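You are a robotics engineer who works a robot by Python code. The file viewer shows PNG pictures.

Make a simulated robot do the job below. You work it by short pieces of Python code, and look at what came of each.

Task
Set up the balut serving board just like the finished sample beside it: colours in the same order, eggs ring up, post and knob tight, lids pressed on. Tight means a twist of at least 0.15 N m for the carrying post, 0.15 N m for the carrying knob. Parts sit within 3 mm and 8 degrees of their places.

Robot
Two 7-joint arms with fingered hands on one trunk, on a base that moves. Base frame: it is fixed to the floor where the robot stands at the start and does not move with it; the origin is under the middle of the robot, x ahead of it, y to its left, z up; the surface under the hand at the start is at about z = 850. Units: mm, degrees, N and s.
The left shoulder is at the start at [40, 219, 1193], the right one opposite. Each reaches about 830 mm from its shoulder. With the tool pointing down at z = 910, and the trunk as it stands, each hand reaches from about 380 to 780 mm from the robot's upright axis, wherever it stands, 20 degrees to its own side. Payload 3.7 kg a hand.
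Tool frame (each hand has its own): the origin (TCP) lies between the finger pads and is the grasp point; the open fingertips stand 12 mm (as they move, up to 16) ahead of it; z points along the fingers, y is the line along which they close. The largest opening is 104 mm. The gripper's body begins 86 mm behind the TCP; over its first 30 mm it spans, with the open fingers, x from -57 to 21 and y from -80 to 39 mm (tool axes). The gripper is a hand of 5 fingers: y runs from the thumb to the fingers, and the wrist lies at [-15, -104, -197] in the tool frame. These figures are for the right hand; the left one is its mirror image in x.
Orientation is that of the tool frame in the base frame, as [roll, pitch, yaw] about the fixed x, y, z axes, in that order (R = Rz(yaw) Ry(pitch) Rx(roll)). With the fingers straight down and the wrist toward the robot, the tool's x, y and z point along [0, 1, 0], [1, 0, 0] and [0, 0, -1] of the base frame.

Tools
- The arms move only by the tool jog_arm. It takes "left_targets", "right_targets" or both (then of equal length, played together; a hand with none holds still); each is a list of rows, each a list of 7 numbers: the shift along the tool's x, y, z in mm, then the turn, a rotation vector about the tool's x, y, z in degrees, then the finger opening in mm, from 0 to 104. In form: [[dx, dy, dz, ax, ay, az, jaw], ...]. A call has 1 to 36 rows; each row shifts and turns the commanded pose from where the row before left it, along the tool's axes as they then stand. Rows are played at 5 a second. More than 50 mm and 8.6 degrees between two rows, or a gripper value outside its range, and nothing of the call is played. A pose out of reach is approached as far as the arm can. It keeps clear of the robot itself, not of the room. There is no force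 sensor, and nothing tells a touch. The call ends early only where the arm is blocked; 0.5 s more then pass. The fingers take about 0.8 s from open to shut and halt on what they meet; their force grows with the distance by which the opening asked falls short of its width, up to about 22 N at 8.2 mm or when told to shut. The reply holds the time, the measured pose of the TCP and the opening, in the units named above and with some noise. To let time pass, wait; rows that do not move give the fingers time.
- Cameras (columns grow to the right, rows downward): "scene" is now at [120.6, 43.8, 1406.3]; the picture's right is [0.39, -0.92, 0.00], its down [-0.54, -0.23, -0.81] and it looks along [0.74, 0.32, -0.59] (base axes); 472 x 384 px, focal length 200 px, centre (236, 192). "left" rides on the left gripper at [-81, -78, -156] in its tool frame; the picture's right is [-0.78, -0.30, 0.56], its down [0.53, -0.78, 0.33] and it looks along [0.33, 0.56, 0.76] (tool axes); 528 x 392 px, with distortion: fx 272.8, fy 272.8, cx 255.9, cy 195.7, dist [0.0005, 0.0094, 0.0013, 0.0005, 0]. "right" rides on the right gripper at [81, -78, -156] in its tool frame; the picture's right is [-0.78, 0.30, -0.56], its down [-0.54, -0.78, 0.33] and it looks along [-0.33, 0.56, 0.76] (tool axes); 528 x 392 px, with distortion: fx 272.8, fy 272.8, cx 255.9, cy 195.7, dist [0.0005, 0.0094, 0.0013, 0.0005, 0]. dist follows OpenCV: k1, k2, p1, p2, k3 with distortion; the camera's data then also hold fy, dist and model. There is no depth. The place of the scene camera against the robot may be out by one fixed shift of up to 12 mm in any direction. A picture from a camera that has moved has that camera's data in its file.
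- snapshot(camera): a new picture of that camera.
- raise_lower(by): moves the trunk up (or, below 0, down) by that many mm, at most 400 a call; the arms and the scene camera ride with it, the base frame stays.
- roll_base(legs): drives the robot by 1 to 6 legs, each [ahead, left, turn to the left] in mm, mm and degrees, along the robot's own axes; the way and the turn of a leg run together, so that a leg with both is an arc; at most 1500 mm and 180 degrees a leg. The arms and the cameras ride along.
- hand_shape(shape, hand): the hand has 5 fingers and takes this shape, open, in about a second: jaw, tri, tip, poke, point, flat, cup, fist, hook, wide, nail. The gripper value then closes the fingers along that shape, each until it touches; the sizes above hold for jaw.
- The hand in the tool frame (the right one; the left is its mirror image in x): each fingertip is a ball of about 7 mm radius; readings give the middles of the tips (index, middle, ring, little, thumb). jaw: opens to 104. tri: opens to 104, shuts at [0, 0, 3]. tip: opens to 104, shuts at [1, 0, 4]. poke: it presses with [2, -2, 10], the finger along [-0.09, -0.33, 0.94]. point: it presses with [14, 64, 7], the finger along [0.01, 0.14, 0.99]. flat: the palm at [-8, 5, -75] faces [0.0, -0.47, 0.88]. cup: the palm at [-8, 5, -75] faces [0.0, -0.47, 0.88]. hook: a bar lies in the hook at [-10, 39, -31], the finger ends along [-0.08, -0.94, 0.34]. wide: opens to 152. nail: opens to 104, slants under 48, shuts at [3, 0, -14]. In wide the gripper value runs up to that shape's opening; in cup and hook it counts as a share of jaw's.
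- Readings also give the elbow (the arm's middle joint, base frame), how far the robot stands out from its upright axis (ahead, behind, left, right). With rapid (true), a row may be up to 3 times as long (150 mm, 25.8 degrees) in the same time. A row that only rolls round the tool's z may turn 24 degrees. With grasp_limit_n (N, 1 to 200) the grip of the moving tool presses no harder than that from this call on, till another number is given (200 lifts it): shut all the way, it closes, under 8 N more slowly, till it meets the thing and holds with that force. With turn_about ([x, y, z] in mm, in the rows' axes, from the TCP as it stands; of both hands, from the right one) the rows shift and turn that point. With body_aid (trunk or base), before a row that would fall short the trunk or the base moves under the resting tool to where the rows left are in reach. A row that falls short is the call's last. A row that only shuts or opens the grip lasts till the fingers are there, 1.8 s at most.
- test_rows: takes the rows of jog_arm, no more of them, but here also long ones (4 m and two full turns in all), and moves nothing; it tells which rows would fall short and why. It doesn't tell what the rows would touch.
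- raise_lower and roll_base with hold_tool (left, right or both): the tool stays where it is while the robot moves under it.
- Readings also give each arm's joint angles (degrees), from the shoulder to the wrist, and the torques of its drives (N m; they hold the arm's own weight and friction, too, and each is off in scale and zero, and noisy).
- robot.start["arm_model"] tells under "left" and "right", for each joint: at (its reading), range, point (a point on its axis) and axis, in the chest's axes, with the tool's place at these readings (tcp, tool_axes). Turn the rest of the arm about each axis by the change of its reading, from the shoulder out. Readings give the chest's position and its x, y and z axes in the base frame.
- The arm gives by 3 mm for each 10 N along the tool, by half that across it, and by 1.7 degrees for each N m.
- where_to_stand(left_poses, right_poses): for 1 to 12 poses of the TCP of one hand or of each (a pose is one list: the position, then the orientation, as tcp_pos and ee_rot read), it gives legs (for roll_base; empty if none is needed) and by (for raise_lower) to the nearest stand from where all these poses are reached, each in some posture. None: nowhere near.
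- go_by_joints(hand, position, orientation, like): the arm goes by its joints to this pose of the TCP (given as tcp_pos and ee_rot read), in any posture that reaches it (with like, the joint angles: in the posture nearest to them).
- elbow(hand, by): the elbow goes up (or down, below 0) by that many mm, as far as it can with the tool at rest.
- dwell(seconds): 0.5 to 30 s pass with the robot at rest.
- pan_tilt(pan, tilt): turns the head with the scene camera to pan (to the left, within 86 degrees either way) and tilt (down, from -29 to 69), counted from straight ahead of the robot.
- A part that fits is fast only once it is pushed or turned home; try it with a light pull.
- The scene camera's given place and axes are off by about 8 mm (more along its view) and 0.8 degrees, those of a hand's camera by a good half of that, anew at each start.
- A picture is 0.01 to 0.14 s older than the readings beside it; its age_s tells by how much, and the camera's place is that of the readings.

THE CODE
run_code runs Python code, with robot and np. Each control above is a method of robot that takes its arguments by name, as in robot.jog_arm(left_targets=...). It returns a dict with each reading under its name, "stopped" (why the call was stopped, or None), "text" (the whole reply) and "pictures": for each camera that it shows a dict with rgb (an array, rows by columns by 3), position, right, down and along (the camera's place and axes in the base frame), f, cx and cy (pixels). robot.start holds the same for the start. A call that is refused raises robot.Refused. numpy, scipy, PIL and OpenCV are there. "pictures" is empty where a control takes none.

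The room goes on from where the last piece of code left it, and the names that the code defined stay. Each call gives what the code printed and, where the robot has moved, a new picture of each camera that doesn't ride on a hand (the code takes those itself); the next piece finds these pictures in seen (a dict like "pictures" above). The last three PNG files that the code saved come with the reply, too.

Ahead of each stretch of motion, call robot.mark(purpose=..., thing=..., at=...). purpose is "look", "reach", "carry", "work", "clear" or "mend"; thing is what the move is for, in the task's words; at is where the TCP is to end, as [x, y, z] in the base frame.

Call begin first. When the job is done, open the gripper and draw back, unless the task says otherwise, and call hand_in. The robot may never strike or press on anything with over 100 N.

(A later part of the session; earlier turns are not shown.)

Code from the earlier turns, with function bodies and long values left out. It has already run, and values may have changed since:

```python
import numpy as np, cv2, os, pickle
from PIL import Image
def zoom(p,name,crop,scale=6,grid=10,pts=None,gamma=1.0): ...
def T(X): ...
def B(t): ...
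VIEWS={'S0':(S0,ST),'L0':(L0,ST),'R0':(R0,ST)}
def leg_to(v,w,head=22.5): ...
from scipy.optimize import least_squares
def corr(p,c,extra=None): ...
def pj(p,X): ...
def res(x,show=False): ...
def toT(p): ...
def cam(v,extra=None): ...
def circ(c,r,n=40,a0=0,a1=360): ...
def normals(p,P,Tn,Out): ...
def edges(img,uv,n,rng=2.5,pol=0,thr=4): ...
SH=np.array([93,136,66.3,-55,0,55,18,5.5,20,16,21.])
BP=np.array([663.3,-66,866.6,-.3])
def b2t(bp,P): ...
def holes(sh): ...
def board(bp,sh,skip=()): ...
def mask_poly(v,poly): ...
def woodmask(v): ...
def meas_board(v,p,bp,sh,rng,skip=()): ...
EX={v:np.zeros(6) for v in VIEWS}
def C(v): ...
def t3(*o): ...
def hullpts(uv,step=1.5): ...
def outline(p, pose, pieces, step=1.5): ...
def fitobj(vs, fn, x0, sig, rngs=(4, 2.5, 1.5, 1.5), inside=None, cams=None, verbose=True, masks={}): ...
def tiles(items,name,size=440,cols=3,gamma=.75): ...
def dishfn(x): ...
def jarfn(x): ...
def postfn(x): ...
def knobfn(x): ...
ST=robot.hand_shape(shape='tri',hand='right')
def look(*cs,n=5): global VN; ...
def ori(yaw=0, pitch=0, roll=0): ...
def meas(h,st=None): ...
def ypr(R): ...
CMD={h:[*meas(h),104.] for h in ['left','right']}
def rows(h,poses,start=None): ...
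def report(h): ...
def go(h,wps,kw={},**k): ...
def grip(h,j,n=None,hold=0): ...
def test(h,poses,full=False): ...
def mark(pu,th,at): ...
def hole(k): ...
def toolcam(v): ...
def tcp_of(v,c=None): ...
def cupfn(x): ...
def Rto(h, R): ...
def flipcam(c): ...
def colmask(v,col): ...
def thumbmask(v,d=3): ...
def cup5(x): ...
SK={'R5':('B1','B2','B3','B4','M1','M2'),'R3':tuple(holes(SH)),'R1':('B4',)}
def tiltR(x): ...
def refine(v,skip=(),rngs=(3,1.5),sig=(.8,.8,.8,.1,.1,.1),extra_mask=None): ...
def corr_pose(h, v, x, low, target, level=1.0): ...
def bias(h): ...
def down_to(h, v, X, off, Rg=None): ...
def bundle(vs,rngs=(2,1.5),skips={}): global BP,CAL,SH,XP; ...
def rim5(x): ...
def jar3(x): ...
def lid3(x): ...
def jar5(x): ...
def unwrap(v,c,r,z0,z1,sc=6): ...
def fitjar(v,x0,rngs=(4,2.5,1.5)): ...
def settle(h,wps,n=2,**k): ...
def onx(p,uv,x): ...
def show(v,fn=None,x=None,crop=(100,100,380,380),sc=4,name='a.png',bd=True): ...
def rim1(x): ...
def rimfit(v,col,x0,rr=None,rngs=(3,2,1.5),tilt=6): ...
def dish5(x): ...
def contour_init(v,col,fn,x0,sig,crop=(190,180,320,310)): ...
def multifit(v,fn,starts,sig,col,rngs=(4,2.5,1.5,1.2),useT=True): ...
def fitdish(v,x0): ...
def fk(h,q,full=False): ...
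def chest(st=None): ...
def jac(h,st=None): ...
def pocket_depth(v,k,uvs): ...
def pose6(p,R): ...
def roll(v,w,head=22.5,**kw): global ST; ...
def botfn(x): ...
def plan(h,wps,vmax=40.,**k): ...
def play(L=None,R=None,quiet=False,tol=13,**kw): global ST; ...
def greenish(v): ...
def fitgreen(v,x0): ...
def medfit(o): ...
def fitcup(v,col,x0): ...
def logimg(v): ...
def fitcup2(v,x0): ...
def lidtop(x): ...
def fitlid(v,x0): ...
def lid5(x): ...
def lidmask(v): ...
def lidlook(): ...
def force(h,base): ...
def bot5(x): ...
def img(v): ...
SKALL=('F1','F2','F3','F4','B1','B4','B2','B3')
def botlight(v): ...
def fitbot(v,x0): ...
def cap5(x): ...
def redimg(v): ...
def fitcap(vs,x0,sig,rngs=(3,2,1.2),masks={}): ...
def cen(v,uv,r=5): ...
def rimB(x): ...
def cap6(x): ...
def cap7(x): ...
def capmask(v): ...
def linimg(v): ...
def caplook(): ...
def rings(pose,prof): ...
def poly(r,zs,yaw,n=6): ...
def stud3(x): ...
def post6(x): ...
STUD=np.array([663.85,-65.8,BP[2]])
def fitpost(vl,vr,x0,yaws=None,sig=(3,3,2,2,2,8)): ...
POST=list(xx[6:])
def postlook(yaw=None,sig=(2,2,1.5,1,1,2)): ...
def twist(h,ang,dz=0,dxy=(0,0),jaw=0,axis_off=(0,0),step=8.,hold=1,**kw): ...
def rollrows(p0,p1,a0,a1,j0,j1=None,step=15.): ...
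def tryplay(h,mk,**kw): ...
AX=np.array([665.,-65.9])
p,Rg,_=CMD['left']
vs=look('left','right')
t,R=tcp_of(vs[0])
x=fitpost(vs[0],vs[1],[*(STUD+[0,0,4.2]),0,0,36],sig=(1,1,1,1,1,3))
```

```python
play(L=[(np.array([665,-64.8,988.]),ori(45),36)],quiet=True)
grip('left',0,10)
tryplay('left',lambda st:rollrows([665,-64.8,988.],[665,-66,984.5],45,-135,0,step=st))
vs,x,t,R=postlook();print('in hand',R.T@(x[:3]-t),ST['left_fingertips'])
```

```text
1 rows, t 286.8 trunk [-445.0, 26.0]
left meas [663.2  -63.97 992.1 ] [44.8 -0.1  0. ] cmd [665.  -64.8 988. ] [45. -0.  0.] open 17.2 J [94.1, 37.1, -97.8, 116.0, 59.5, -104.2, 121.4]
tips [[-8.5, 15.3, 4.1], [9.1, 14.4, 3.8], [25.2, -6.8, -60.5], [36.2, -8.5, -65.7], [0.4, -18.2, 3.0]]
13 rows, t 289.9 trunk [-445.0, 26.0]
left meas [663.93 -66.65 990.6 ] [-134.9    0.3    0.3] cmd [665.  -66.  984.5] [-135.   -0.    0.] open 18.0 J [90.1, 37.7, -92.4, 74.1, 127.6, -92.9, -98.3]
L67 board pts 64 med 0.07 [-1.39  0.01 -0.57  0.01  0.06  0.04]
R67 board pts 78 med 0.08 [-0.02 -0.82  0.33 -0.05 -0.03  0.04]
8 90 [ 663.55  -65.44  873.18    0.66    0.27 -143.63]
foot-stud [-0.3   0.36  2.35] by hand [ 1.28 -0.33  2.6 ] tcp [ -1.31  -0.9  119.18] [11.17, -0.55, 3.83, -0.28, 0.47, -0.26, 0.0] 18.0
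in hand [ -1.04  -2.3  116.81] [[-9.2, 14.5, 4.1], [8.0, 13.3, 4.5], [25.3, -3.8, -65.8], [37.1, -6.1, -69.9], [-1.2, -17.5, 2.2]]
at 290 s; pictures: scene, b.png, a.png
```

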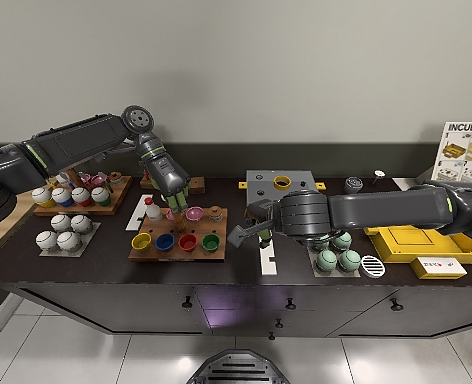

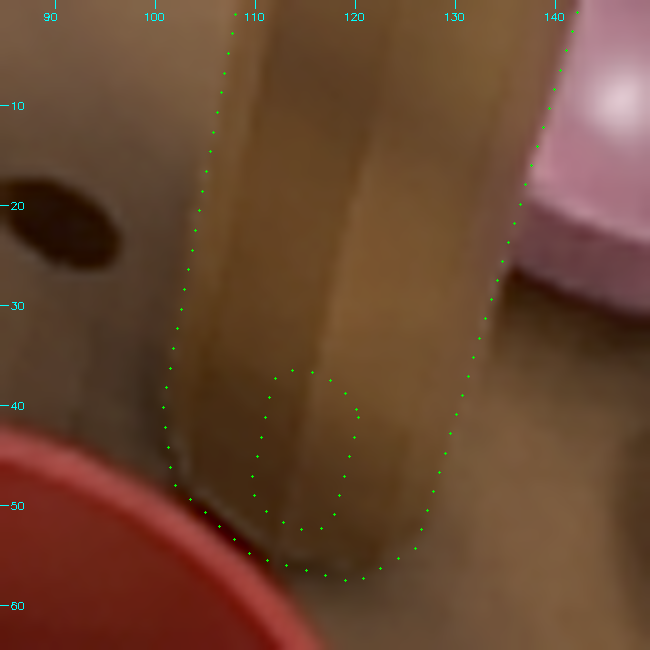

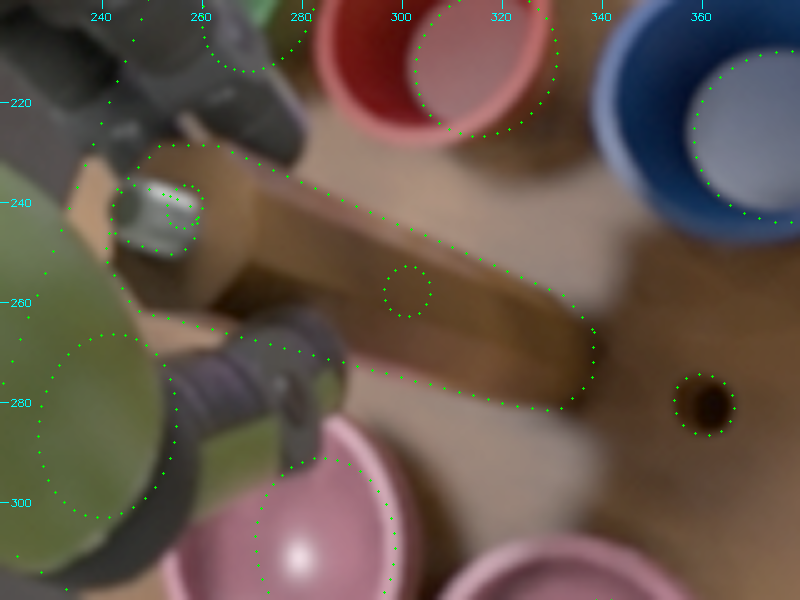

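```python
def regrip(z0,z1,a0=-135,a1=45,force_n=12,op=42):
    p,Rg,_=CMD['left']
    play(L=[(p,Rg,op)],quiet=True)
    play(L=rollrows(p,[665,-65.2,z1],a0,a1,op,step=21),quiet=True)
    b=list(ST['left_joint torques']);grip('left',0,force_n);return b
base=regrip(984.5,986.3)
tryplay('left',lambda st:rollrows([665,-65.2,986.3],[665.2,-66.5,983.8],45,-75,0,step=st))
vs,x,t,R=postlook();print('in hand',R.T@(x[:3]-t),ST['left_fingertips'])
```

```text
1 rows, t 295.9 trunk [-433.0, 39.0]
left meas [663.93 -67.19 989.2 ] [45.2  0.1 -0.1] cmd [665.  -65.2 986.3] [45. -0.  0.] open 17.8 J [99.2, 36.2, -102.2, 115.9, 62.9, -101.7, 123.1]
tips [[-9.3, 13.7, 3.8], [9.4, 15.1, 4.1], [25.2, -5.9, -60.6], [35.2, -7.9, -66.4], [0.2, -17.9, 3.1]]
9 rows, t 298.2 trunk [-433.0, 39.0]
left meas [663.5  -67.44 988.7 ] [-75.2   0.4  -0.2] cmd [665.2 -66.5 983.8] [-75.  -0.   0.] open 17.1 J [94.4, 56.2, -98.1, 101.1, 113.8, -53.9, -38.6]
L68 board pts 76 med 0.08 [-0.71  0.58 -0.44  0.    0.05 -0.05]
R68 board pts 83 med 0.08 [ 0.58 -0.74  1.52 -0.01 -0.05  0.04]
8 54 [663.96 -65.94 871.83  -0.21  -0.1  -84.9 ]
foot-stud [ 0.11 -0.14  1.  ] by hand [-0.93  0.77  1.67] tcp [ -0.87  -1.57 118.25] [9.06, -0.44, 4.58, -1.12, 0.12, 0.42, -0.14] 17.1
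in hand [  1.34  -1.79 117.25] [[-9.3, 13.7, 3.8], [8.9, 14.8, 4.2], [25.2, -4.9, -65.0], [36.1, -4.4, -69.9], [0.2, -17.9, 3.1]]
at 298 s; pictures: scene, b.png, a.png
```

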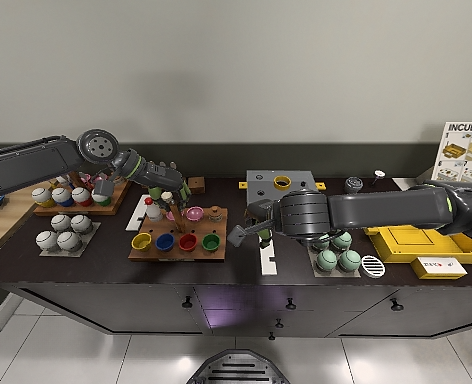

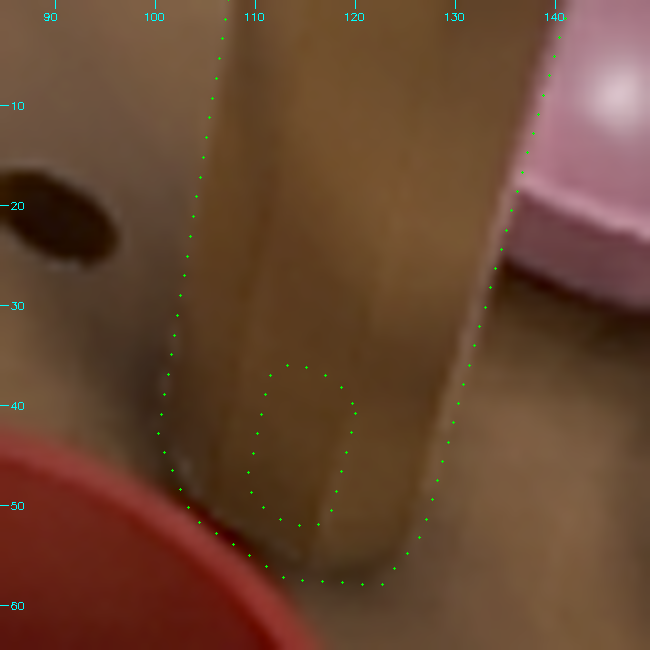

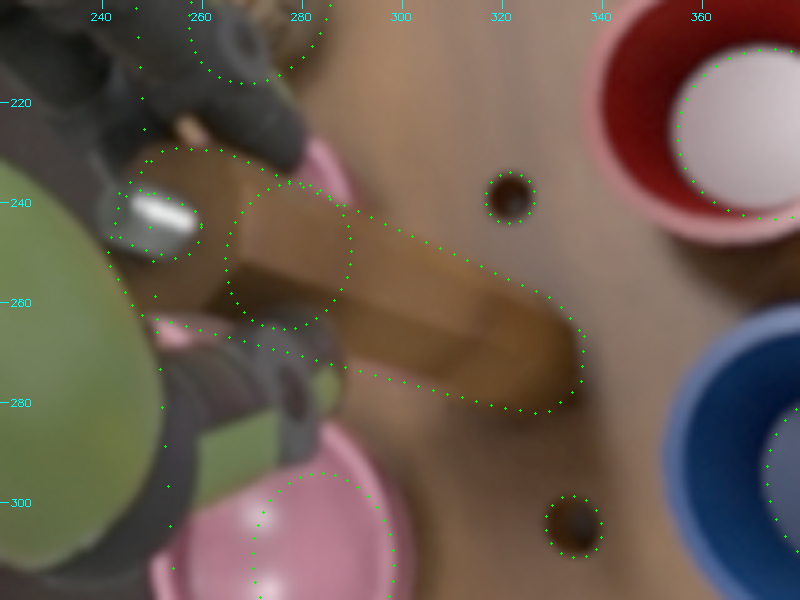

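```python
tryplay('left',lambda st:rollrows([665.2,-66.5,983.8],[665,-65.6,982.4],-75,-135,0,step=min(st,12)))
vs,x,t,R=postlook();print('in hand',R.T@(x[:3]-t),ST['left_fingertips'])
a=np.hstack([cv2.resize(VIEWS[k][0]['rgb'][210:295,230:350],None,fx=5,fy=5,interpolation=cv2.INTER_CUBIC) for k in ['L67',vs[0]]]);Image.fromarray((255*(a/255.)**.6).astype(np.uint8)).save('a.png')
```

```text
6 rows, t 299.8 trunk [-433.0, 39.0]
left meas [663.32 -65.53 987.9 ] [-134.9    0.6    0.2] cmd [665.  -65.6 982.4] [-135.   -0.    0.] open 16.7 J [88.1, 37.6, -89.8, 73.7, 126.0, -94.0, -98.0]
L69 board pts 66 med 0.06 [-0.98  1.02  0.75 -0.    0.02  0.06]
R69 board pts 78 med 0.09 [ 0.49 -0.75  1.27 -0.03 -0.05  0.03]
8 89 [ 664.19  -64.9   873.37    0.61   -0.19 -142.14]
foot-stud [0.34 0.9  2.54] by hand [0.38 0.44 1.16] tcp [ -1.61   0.03 117.75] [10.84, -0.85, 3.59, -0.32, 0.25, 0.19, -0.15] 16.7
in hand [  0.22  -3.21 115.18] [[-10.4, 12.8, 3.0], [8.9, 14.8, 4.2], [24.8, -3.9, -65.5], [36.1, -4.4, -69.9], [0.3, -17.6, 2.0]]
at 300 s; pictures: scene, b.png, a.png
```

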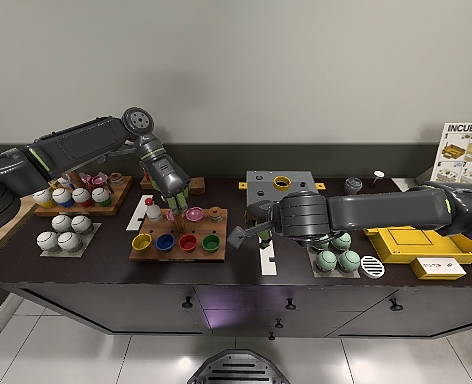

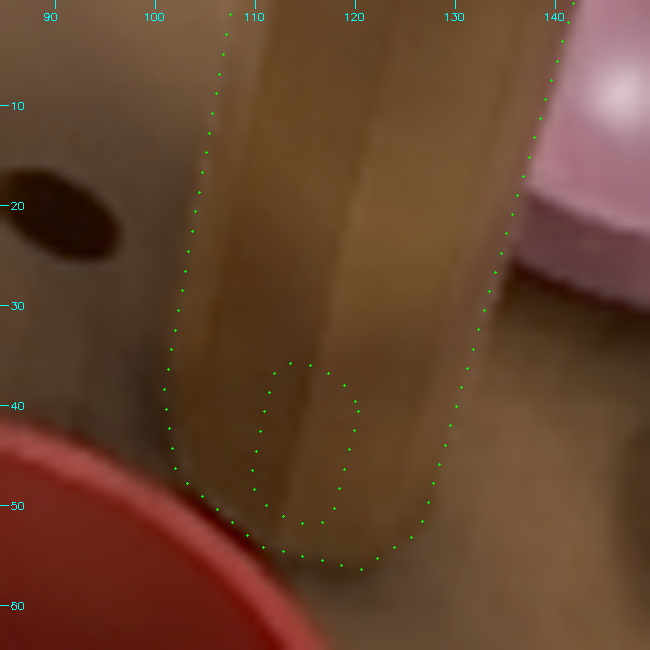

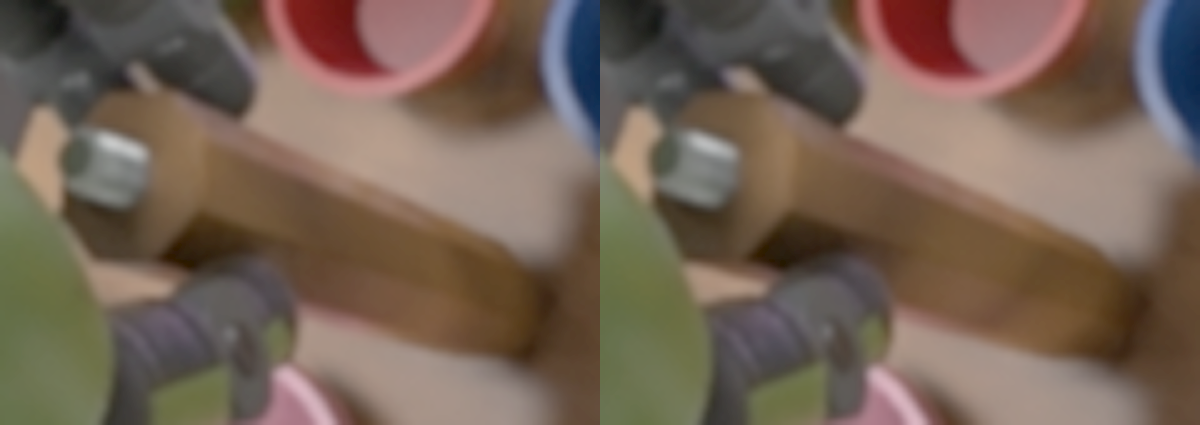

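```python
def facing(v,c,z0,z1,hw=22,sc=14,r=0):
    p=C(v);d=p['position'][:2]-c[:2];d/=np.linalg.norm(d);s=np.array([-d[1],d[0]])
    u=np.arange(-hw,hw,1/sc);zz=np.arange(z1,z0,-1/sc);U,Zz=np.meshgrid(u,zz)
    P=np.c_[c[0]+d[0]*r+s[0]*U.ravel(),c[1]+d[1]*r+s[1]*U.ravel(),Zz.ravel()];uv=pj(p,P).astype(np.float32).reshape(*U.shape,2)
    im=cv2.remap(VIEWS[v][0]['rgb'],uv[...,0],uv[...,1],cv2.INTER_CUBIC).astype(float);im=np.clip((im/255)**.6*2.2-.35,0,1)*255;im=im.astype(np.uint8).copy()
    for z in range(int(np.ceil(z0-c[2])),int(z1-c[2])):
        if z%2==0: Y=int((z1-c[2]-z)*sc);cv2.line(im,(0,Y),(25,Y),(0,255,255),1);cv2.line(im,(im.shape[1]//2-6,Y),(im.shape[1]//2+6,Y),(0,255,255),1);cv2.putText(im,str(z),(28,Y+4),0,.4,(0,255,255),1)
    cv2.putText(im,v,(60,18),0,.6,(255,255,0),2);return im
Image.fromarray(np.vstack([np.hstack([facing(k,STUD,STUD[2]-8,STUD[2]+20,16,r=12.2) for k in ks]) for ks in (['R62','R63','R64'],['R66','R67','R69'])])).save('a.png')
```

```text
at 300 s; pictures: a.png
```

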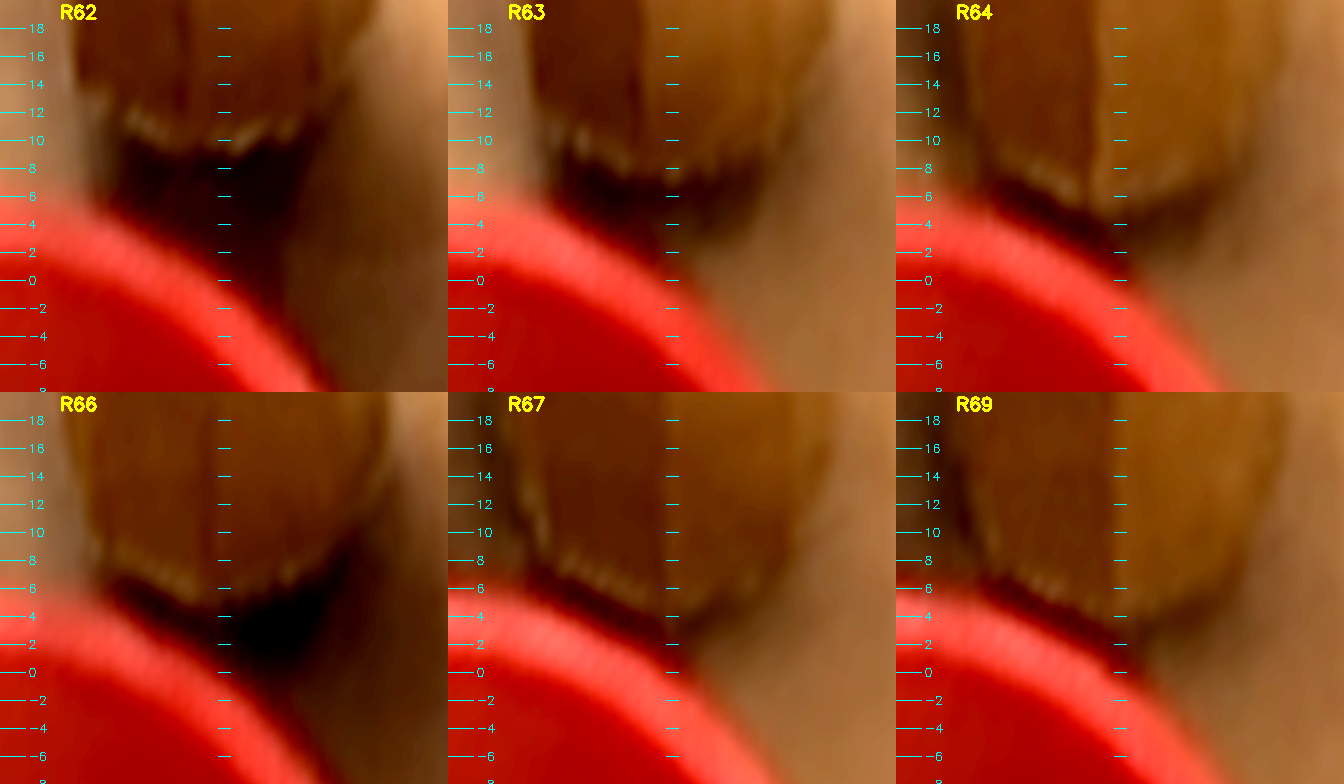

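```python
def board_now(v):
    c=cam(v);bp=BP.copy()
    for rng in (6,3,1.5):
        E,n,ok=meas_board(v,c,bp,SH,rng,SKALL)
        def f(y):
            b=np.array([y[0],y[1],BP[2],y[2]]);e=((pj(c,board(b,SH,SKALL)[0][ok])-E[ok])*n[ok]).sum(1);return np.sign(e)*np.sqrt(np.log1p((e/max(.35,rng/4))**2))
        y=least_squares(f,bp[[0,1,3]]).x;bp[[0,1,3]]=y
    return (bp-BP)[[0,1,3]]
ZC=986.3;LOG=[]
def stroke(a1=-135,force_n=10):
    global ZC
    ZC-=.6
    regrip(None,ZC,a0=ypr(CMD['left'][1])[0],force_n=force_n)
    play(L=rollrows([665,-65.2,ZC],[665,-65.9,ZC-3.2*(45-a1)/180],45,a1,0,step=18))
    vs=look('left','right','scene');b=board_now(vs[1]);print('board moved',b,board_now(vs[2]),ST['left_joint torques'],ST['left_opening'])
    for k in vs[:2]: SK[k]=SKALL;refine(k,SKALL,sig=(1.5,1.5,1.5,.15,.15,.15))
    LOG.append(vs);return vs,b
def sheet(L):
    a=[np.vstack([facing(r,STUD,STUD[2]-6,STUD[2]+14,16,r=12.2,sc=13),(255*(cv2.resize(VIEWS[l_][0]['rgb'][210:295,235:339],None,fx=4,fy=4,interpolation=cv2.INTER_CUBIC)/255.)**.6).astype(np.uint8)]) for l_,r,*_ in L];Image.fromarray(np.hstack(a)).save('a.png')
print(board_now('R69'),board_now('R60'))
LOG.append(['L69','R69'])
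for i in range(2):
    vs,b=stroke()
    if abs(b[2])>1: break
sheet(LOG[-3:])
```

```text
[-1.14  0.5  -0.07] [-1.08 -0.4  -0.11]
1 rows, t 305.6 trunk [-436.0, 36.0]
left meas [663.69 -65.14 990.4 ] [45.1  0.1  0.1] cmd [665.  -65.2 985.7] [45. -0.  0.] open 17.6 J [95.1, 36.8, -97.8, 115.8, 60.5, -104.5, 121.5]
tips [[-8.6, 13.1, 3.5], [9.1, 14.4, 4.1], [25.1, -7.3, -60.3], [35.5, -8.5, -64.7], [-0.7, -17.8, 2.9]]
11 rows, t 308.4 trunk [-436.0, 36.0]
left meas [664.31 -66.26 988.4 ] [-134.7    0.7    0.4] cmd [665.  -65.9 982.5] [-135.   -0.    0.] open 18.6 J [87.7, 37.6, -88.4, 73.7, 125.5, -94.6, -97.2]
board moved [-1.2   0.53 -0.05] [-0.14 -0.65 -0.01] [11.1, -1.66, 3.94, -0.06, 0.37, 0.82, -0.15] 18.6
L70 board pts 64 med 0.06 [-0.4   0.24  0.8   0.01  0.01 -0.06]
R70 board pts 78 med 0.09 [ 0.56 -0.71  1.15 -0.04 -0.05  0.03]
1 rows, t 314.2 trunk [-431.0, 40.0]
left meas [663.02 -65.19 988.2 ] [45.  -0.1 -0.2] cmd [665.  -65.2 985.1] [45. -0.  0.] open 18.4 J [95.5, 37.0, -97.8, 116.0, 60.6, -104.3, 121.4]
tips [[-9.5, 13.9, 3.7], [8.7, 13.9, 4.4], [24.9, -8.5, -61.3], [36.2, -8.5, -67.8], [-0.5, -18.8, 2.9]]
11 rows, t 316.9 trunk [-431.0, 40.0]
left meas [662.76 -66.6  988.3 ] [-134.9    0.3    0.3] cmd [665.  -65.9 981.9] [-135.   -0.    0.] open 16.3 J [88.1, 37.8, -88.5, 74.3, 125.5, -94.6, -97.0]
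board moved [0.8  0.53 0.  ] [ 0.17 -0.63 -0.11] [11.76, -0.07, 3.92, -0.55, 0.18, -0.07, -0.02] 16.3
L71 board pts 64 med 0.08 [-0.03 -0.14  0.06 -0.07 -0.03  0.07]
R71 board pts 78 med 0.09 [-0.24 -0.3  -0.62 -0.01  0.04  0.  ]
at 317 s; pictures: scene, a.png
```

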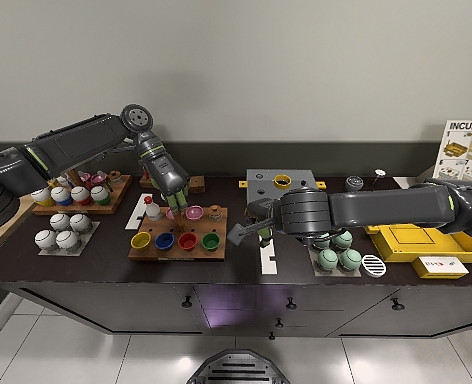

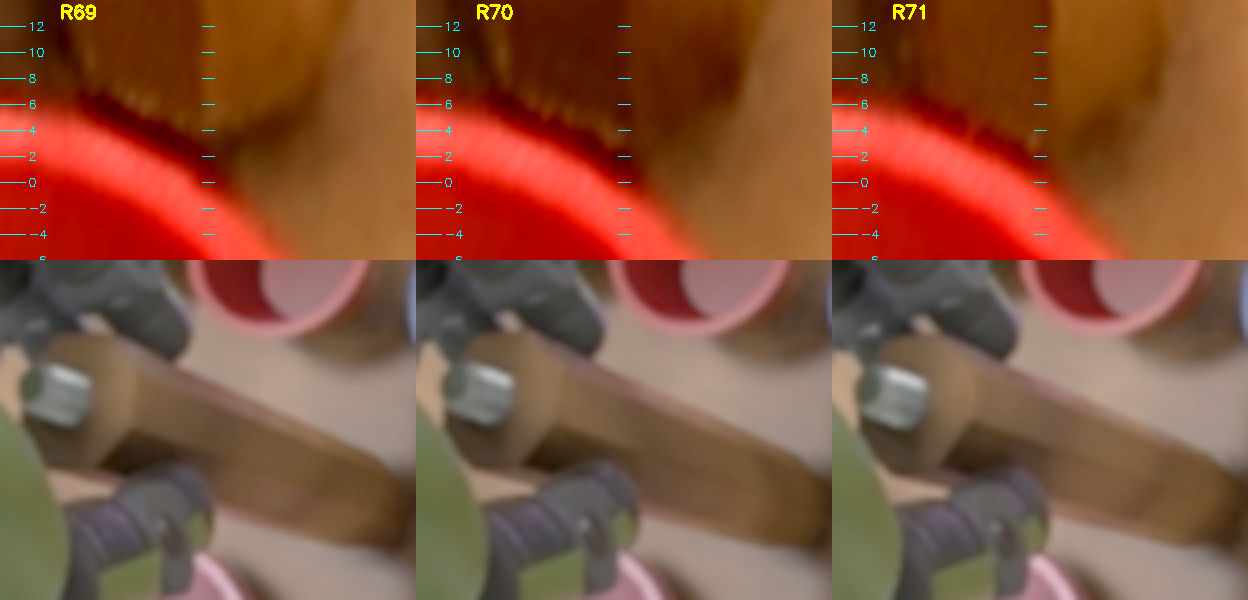

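```python
for i in range(2):
    vs,b=stroke()
    if abs(b[2])>1: break
sheet(LOG[-3:])
```

```text
1 rows, t 323.1 trunk [-431.0, 40.0]
left meas [664.26 -67.43 989.2 ] [44.9 -0.2 -0.1] cmd [665.  -65.2 984.5] [45. -0.  0.] open 19.9 J [95.4, 36.8, -98.1, 115.8, 60.6, -104.0, 121.5]
tips [[-7.7, 16.0, 4.0], [8.9, 16.1, 3.8], [25.0, -6.8, -60.9], [35.7, -8.4, -66.3], [-0.5, -16.7, 3.1]]
11 rows, t 325.8 trunk [-431.0, 40.0]
left meas [664.16 -64.8  987.3 ] [-134.8    0.1    0.2] cmd [665.  -65.9 981.3] [-135.   -0.    0.] open 20.8 J [88.8, 37.6, -89.9, 73.9, 125.9, -94.0, -97.5]
board moved [ 0.06  0.64 -0.06] [ 0.12 -0.57  0.  ] [11.71, -1.56, 4.64, -0.07, 0.8, 0.38, -0.11] 20.8
L72 board pts 66 med 0.06 [-1.03  1.06  0.28  0.05  0.03  0.03]
R72 board pts 79 med 0.08 [ 0.06 -0.63  0.08 -0.03  0.    0.03]
1 rows, t 331.6 trunk [-431.0, 40.0]
left meas [664.66 -66.73 987.7 ] [45.  -0.2  0.1] cmd [665.  -65.2 983.9] [45. -0.  0.] open 17.8 J [95.8, 36.8, -98.3, 115.6, 61.0, -103.9, 121.4]
tips [[-9.7, 14.4, 3.8], [9.5, 15.3, 4.4], [25.2, -6.6, -56.3], [36.1, -7.5, -62.7], [0.0, -18.9, 1.8]]
11 rows, t 334.6 trunk [-431.0, 40.0]
left meas [663.13 -65.45 986.3 ] [-135.1    0.3    0. ] cmd [665.  -65.9 980.7] [-135.   -0.    0.] open 17.3 J [89.7, 37.4, -91.0, 73.7, 126.9, -94.1, -97.7]
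board moved [-0.97 -0.46 -0.04] [-0.83 -1.15 -0.07] [10.69, -0.66, 3.67, -0.23, 0.29, 0.74, -0.15] 17.3
L73 board pts 67 med 0.07 [-0.98  0.74  0.13  0.02  0.02  0.03]
R73 board pts 78 med 0.08 [ 0.67  0.18  0.47  0.01 -0.03  0.03]
at 335 s; pictures: scene, a.png
```

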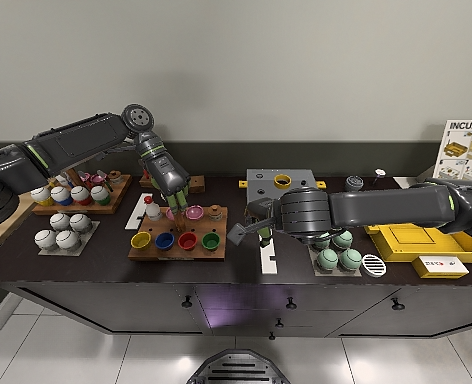

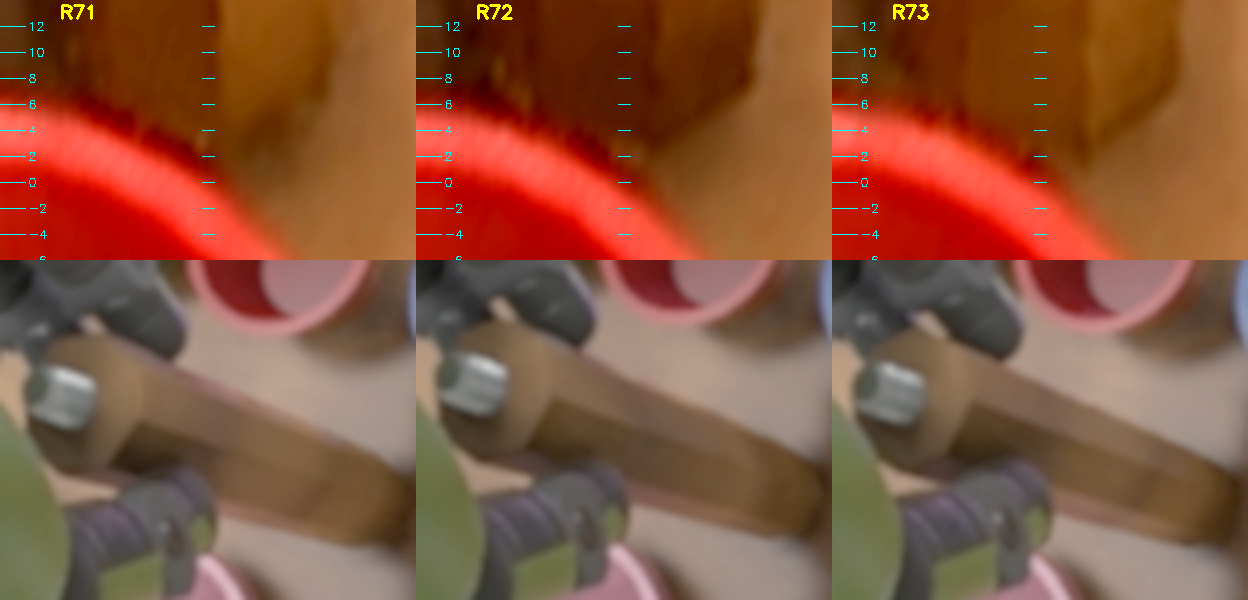

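```python
print(ZC, CMD['left'], meas('left'))
vs,b=stroke(a1=-135,force_n=10)
print(vs,b)
sheet(LOG[-3:])
```

```text
983.8999999999999 [array([665. , -65.9, 980.7]), array([[ 0.71, -0.71,  0.  ],
       [-0.71, -0.71,  0.  ],
       [ 0.  ,  0.  , -1.  ]]), np.float64(0.0)] (array([663.13, -65.45, 986.3 ]), array([[ 0.71, -0.71, -0.  ],
       [-0.71, -0.71, -0.  ],
       [-0.  ,  0.01, -1.  ]]))
1 rows, t 340.4 trunk [-431.0, 40.0]
left meas [663.59 -67.48 987.8 ] [45.1 -0.1  0.1] cmd [665.  -65.2 983.3] [45. -0.  0.] open 17.1 J [96.3, 36.7, -99.1, 115.7, 61.2, -103.5, 121.9]
tips [[-8.9, 14.0, 4.4], [8.4, 15.0, 4.5], [24.7, -7.0, -59.6], [35.4, -8.3, -66.0], [0.1, -17.5, 3.6]]
11 rows, t 343.2 trunk [-431.0, 40.0]
left meas [665.03 -65.05 986.4 ] [-134.7   -0.     0.2] cmd [665.  -65.9 980.1] [-135.   -0.    0.] open 17.2 J [90.3, 37.7, -91.9, 74.2, 127.2, -93.4, -97.6]
board moved [ 0.77 -0.68 -0.06] [-0.08 -0.66 -0.05] [11.46, -1.84, 4.55, -0.25, 0.77, 0.58, -0.14] 17.2
L74 board pts 64 med 0.07 [-1.28  0.12 -0.5  -0.01  0.05 -0.02]
R74 board pts 78 med 0.09 [-0.58  0.48  0.38 -0.    0.04  0.05]
['L74', 'R74', 'S74'] [ 0.77 -0.68 -0.06]
at 343 s; pictures: scene, a.png
```

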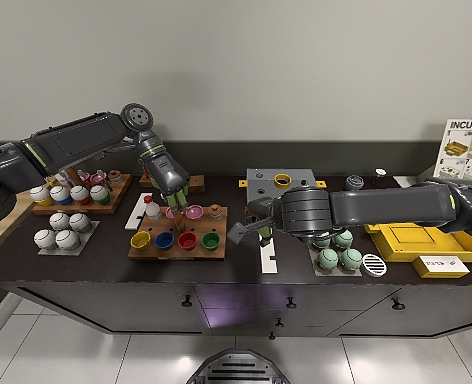

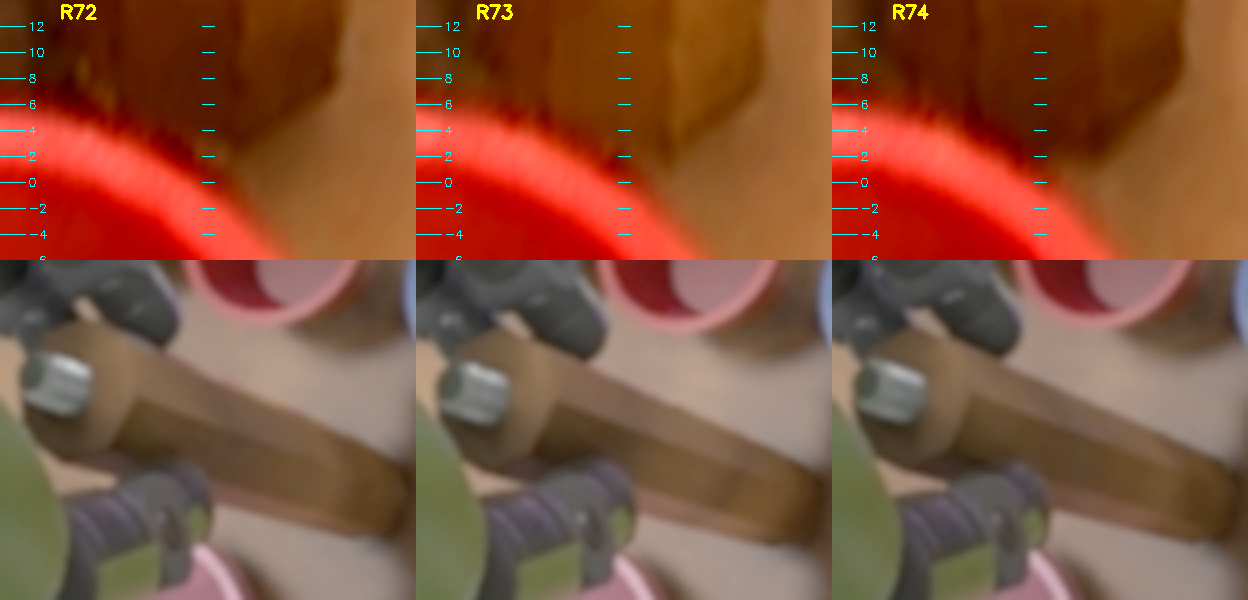

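```python
vs,b=stroke(a1=-135,force_n=10)
print(vs,b)
sheet(LOG[-3:])
```

```text
1 rows, t 348.7 trunk [-424.0, 47.0]
left meas [665.29 -66.78 987.2 ] [45.2 -0.1  0.2] cmd [665.  -65.2 982.7] [45. -0.  0.] open 16.6 J [98.6, 36.4, -100.4, 115.5, 63.1, -102.9, 122.0]
tips [[-9.6, 13.2, 3.3], [9.8, 15.8, 4.3], [24.7, -7.7, -56.6], [35.8, -8.0, -63.1], [-0.1, -18.0, 2.6]]
11 rows, t 351.4 trunk [-424.0, 47.0]
left meas [665.78 -65.58 983.8 ] [-134.9    0.4    0.3] cmd [665.  -65.9 979.5] [-135.   -0.    0.] open 12.7 J [87.9, 37.7, -88.5, 74.0, 125.2, -94.6, -97.0]
board moved [-13.61  -9.94   2.66] [13.69 -9.05  2.72] [13.11, -1.62, 5.32, -0.35, 0.71, 0.84, -0.18] 12.7
L75 board pts 1 med 1.42 [ 0.    0.4  -0.36  0.03 -0.   -0.  ]
R75 board pts 0 med nan [0. 0. 0. 0. 0. 0.]
['L75', 'R75', 'S75'] [-13.61  -9.94   2.66]
at 351 s; pictures: scene, a.png
```

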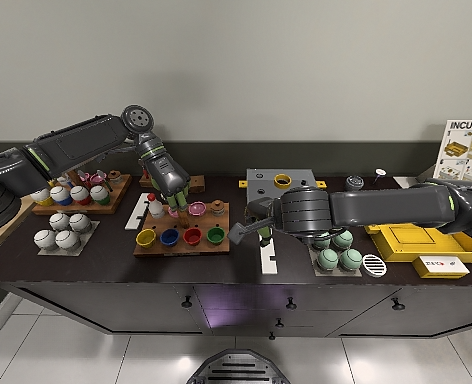

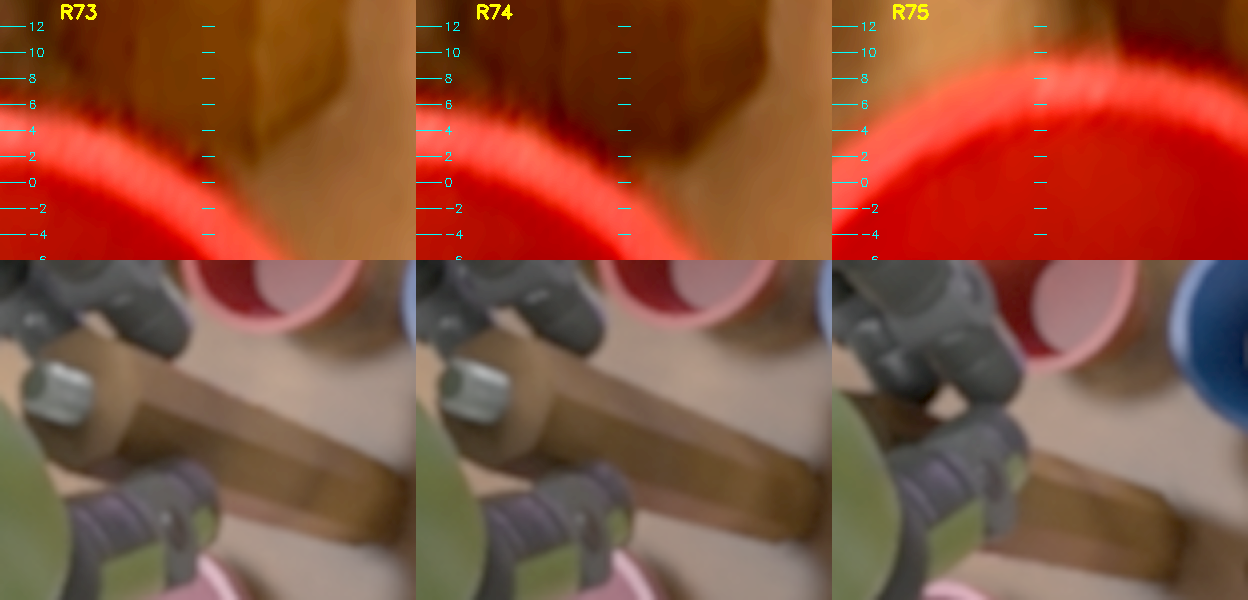

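```python
from PIL import Image
for v,n in (('L75','a.png'),('R75','b.png')):
    im=Image.fromarray(VIEWS[v][0]['rgb'] if isinstance(VIEWS[v][0],dict) else VIEWS[v][0]); im=im.resize((im.width*2,im.height*2),Image.LANCZOS); im.save(n)
print(ST['text'])
```

```text
time_s: 351.4
left_tcp_pos: [640.2, 194.2, 983.8]
left_ee_rot: [179.6, -0.3, -22.4]
left_opening: 12.7
left_shape: tri
left_fingertips: [[-7.1, 4.2, 2.4], [8.7, 12.7, 2.7], [25.2, -4.9, -65.3], [37.3, -5.9, -70.7], [-2.5, -6.2, 1.3]]
left_joint angles: [87.9, 37.7, -88.5, 74.0, 125.2, -94.6, -97.0]
left_joint torques: [13.11, -1.62, 5.32, -0.35, 0.71, 0.84, -0.18]
left_elbow: [404.9, 332.6, 1184.2]
right_tcp_pos: [654.2, -40.4, 966.9]
right_ee_rot: [-179.4, 0.8, 134.0]
right_opening: 38.6
right_shape: tri
right_fingertips: [[8.5, 26.4, 4.2], [-8.4, 25.9, 4.0], [-24.9, -5.5, -55.3], [-36.6, -8.6, -61.4], [-0.1, -26.7, 2.3]]
right_joint angles: [83.5, 36.3, -89.6, 131.2, -131.7, 81.3, -104.6]
right_joint torques: [15.09, 1.19, 7.33, -0.01, -0.47, 0.05, 0.11]
right_elbow: [704.0, -392.6, 1161.4]
left joints allow a turn about the tool's z of: [90.0, -260.0]
trunk travel left (down, up): [-424.0, 47.0]
robot x, y, heading: [270.6, -146.5, 22.4]
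stands out: [614.0, 322.0, 465.0, 451.0]
chest position: [273.9, -145.0, 1193.1]
chest axes: [[0.925, 0.38, -0.0025], [-0.3801, 0.925, -0.0009], [0.0019, 0.0017, 1.0]]
head pan, tilt: [0.0, 44.9]
at 351 s; pictures: a.png, b.png
```

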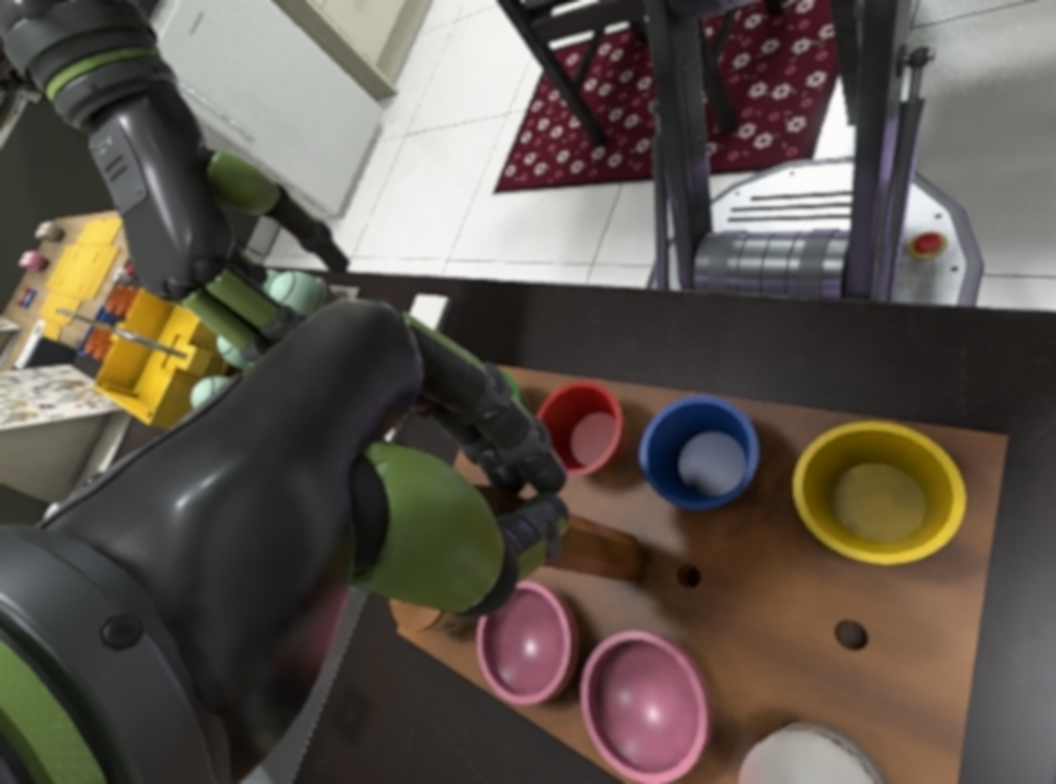

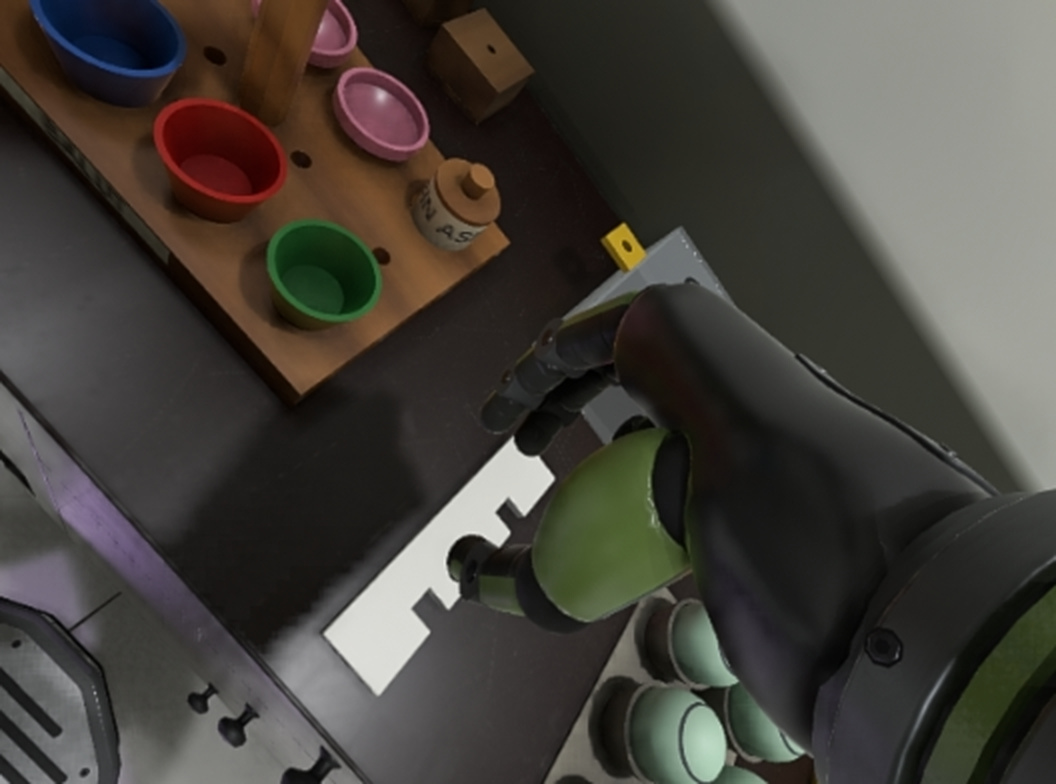

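```python
BP_OLD=BP.copy()
BP=BP_OLD+np.array([13.7,-9.05,0,2.72])
for v in ('L75','R75'): EX.pop(v,None)
for v in ('L75','R75','S75'):
    print(v,board_now(v))
```

```text
L75 [ 1.62 -0.88  0.12]
R75 [ 0.7   0.23 -0.14]
S75 [-0.01  0.    0.  ]
at 351 s; pictures: none, as the robot has not moved
```

```python
BP=BP_OLD.copy()
prev={v:board_now(v) for v in ('L74','R74','S74','L73','R73','S73')};print(prev)
BP=BP_OLD+np.array([13.7,-9.05,0,2.72])
now={v:board_now(v) for v in ('L75','R75','S75')}
for c in 'LRS': print(c, now[c+'75']-(prev[c+'74']+prev[c+'73'])/2*(1 if c!='L' else 0), now[c+'75']-prev[c+'74'])
```

```text
{'L74': array([ 1.6 , -0.05,  0.06]), 'R74': array([ 0.77, -0.68, -0.06]), 'S74': array([-0.08, -0.66, -0.05]), 'L73': array([ 1.06, -0.87, -0.04]), 'R73': array([-0.97, -0.46, -0.04]), 'S73': array([-0.83, -1.15, -0.07])}
L [ 1.62 -0.88  0.12] [ 0.02 -0.84  0.06]
R [ 0.8   0.8  -0.09] [-0.07  0.91 -0.08]
S [0.44 0.91 0.07] [0.06 0.67 0.06]
at 351 s; pictures: none, as the robot has not moved
```

```python
BP=BP_OLD+np.array([13.7,-8.8,0,2.73]);print(BP)
STUD_OLD=np.array(STUD).copy();STUD=np.array([BP[0]-.1,BP[1]-.05,BP[2]])
for k in ('L75','R75'): SK[k]=SKALL;refine(k,SKALL,sig=(1.5,1.5,1.5,.15,.15,.15))
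print(POST)
res=[]
for a in np.arange(0,45,7.5):
    xx=fitobj(['R75','L75'],post6,[*STUD,0,0,a]+POST,[.3,.3,1,.2,.2,3,0,0,0,0],rngs=(2,1.2),masks={'L75':mask_poly('L75',[(0,0),(282,0),(282,392),(0,392)])},verbose=False);sc=0
    for k in ('R75','L75'):
        for q,n in outline(C(k),*post6(xx)): E,ok=edges(img(k),q,n,1.2);sc+=(ok&(np.linalg.norm(E-q,axis=1)<.3)).sum()
    print(a,sc,xx[:6]);res.append((sc,xx))
xp=max(res,key=lambda a:a[0])[1]
show('R75',post6,xp,(100,0,180,75),12,'a.png');show('L75',post6,xp,(230,230,340,310),10,'b.png')
zoom(VIEWS['R75'][0],'c.png',(100,0,180,75),12,gamma=.7)
```

```text
[677.65 -74.55 870.83   2.31]
L75 board pts 75 med 0.08 [-1.23  1.12 -0.11  0.01  0.03 -0.09]
R75 board pts 74 med 0.09 [-0.52 -0.17  0.11 -0.04 -0.02  0.1 ]
[np.float64(12.278092375402132), np.float64(126.21665126243708), np.float64(3.615448010240737), np.float64(9.39708955387503)]
0.0 78 [677.62 -74.79 871.77  -0.25  -0.08  -5.61]
7.5 77 [677.43 -74.79 871.73  -0.09   0.06  -1.95]
15.0 48 [677.37 -75.11 871.57   0.     0.05  10.42]
22.5 61 [677.23 -74.78 871.19   0.09   0.05  27.37]
30.0 75 [677.35 -74.55 871.31  -0.02   0.05  33.37]
37.5 94 [677.5  -74.42 871.09   0.05   0.04  37.12]
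at 351 s; pictures: a.png, b.png, c.png
```

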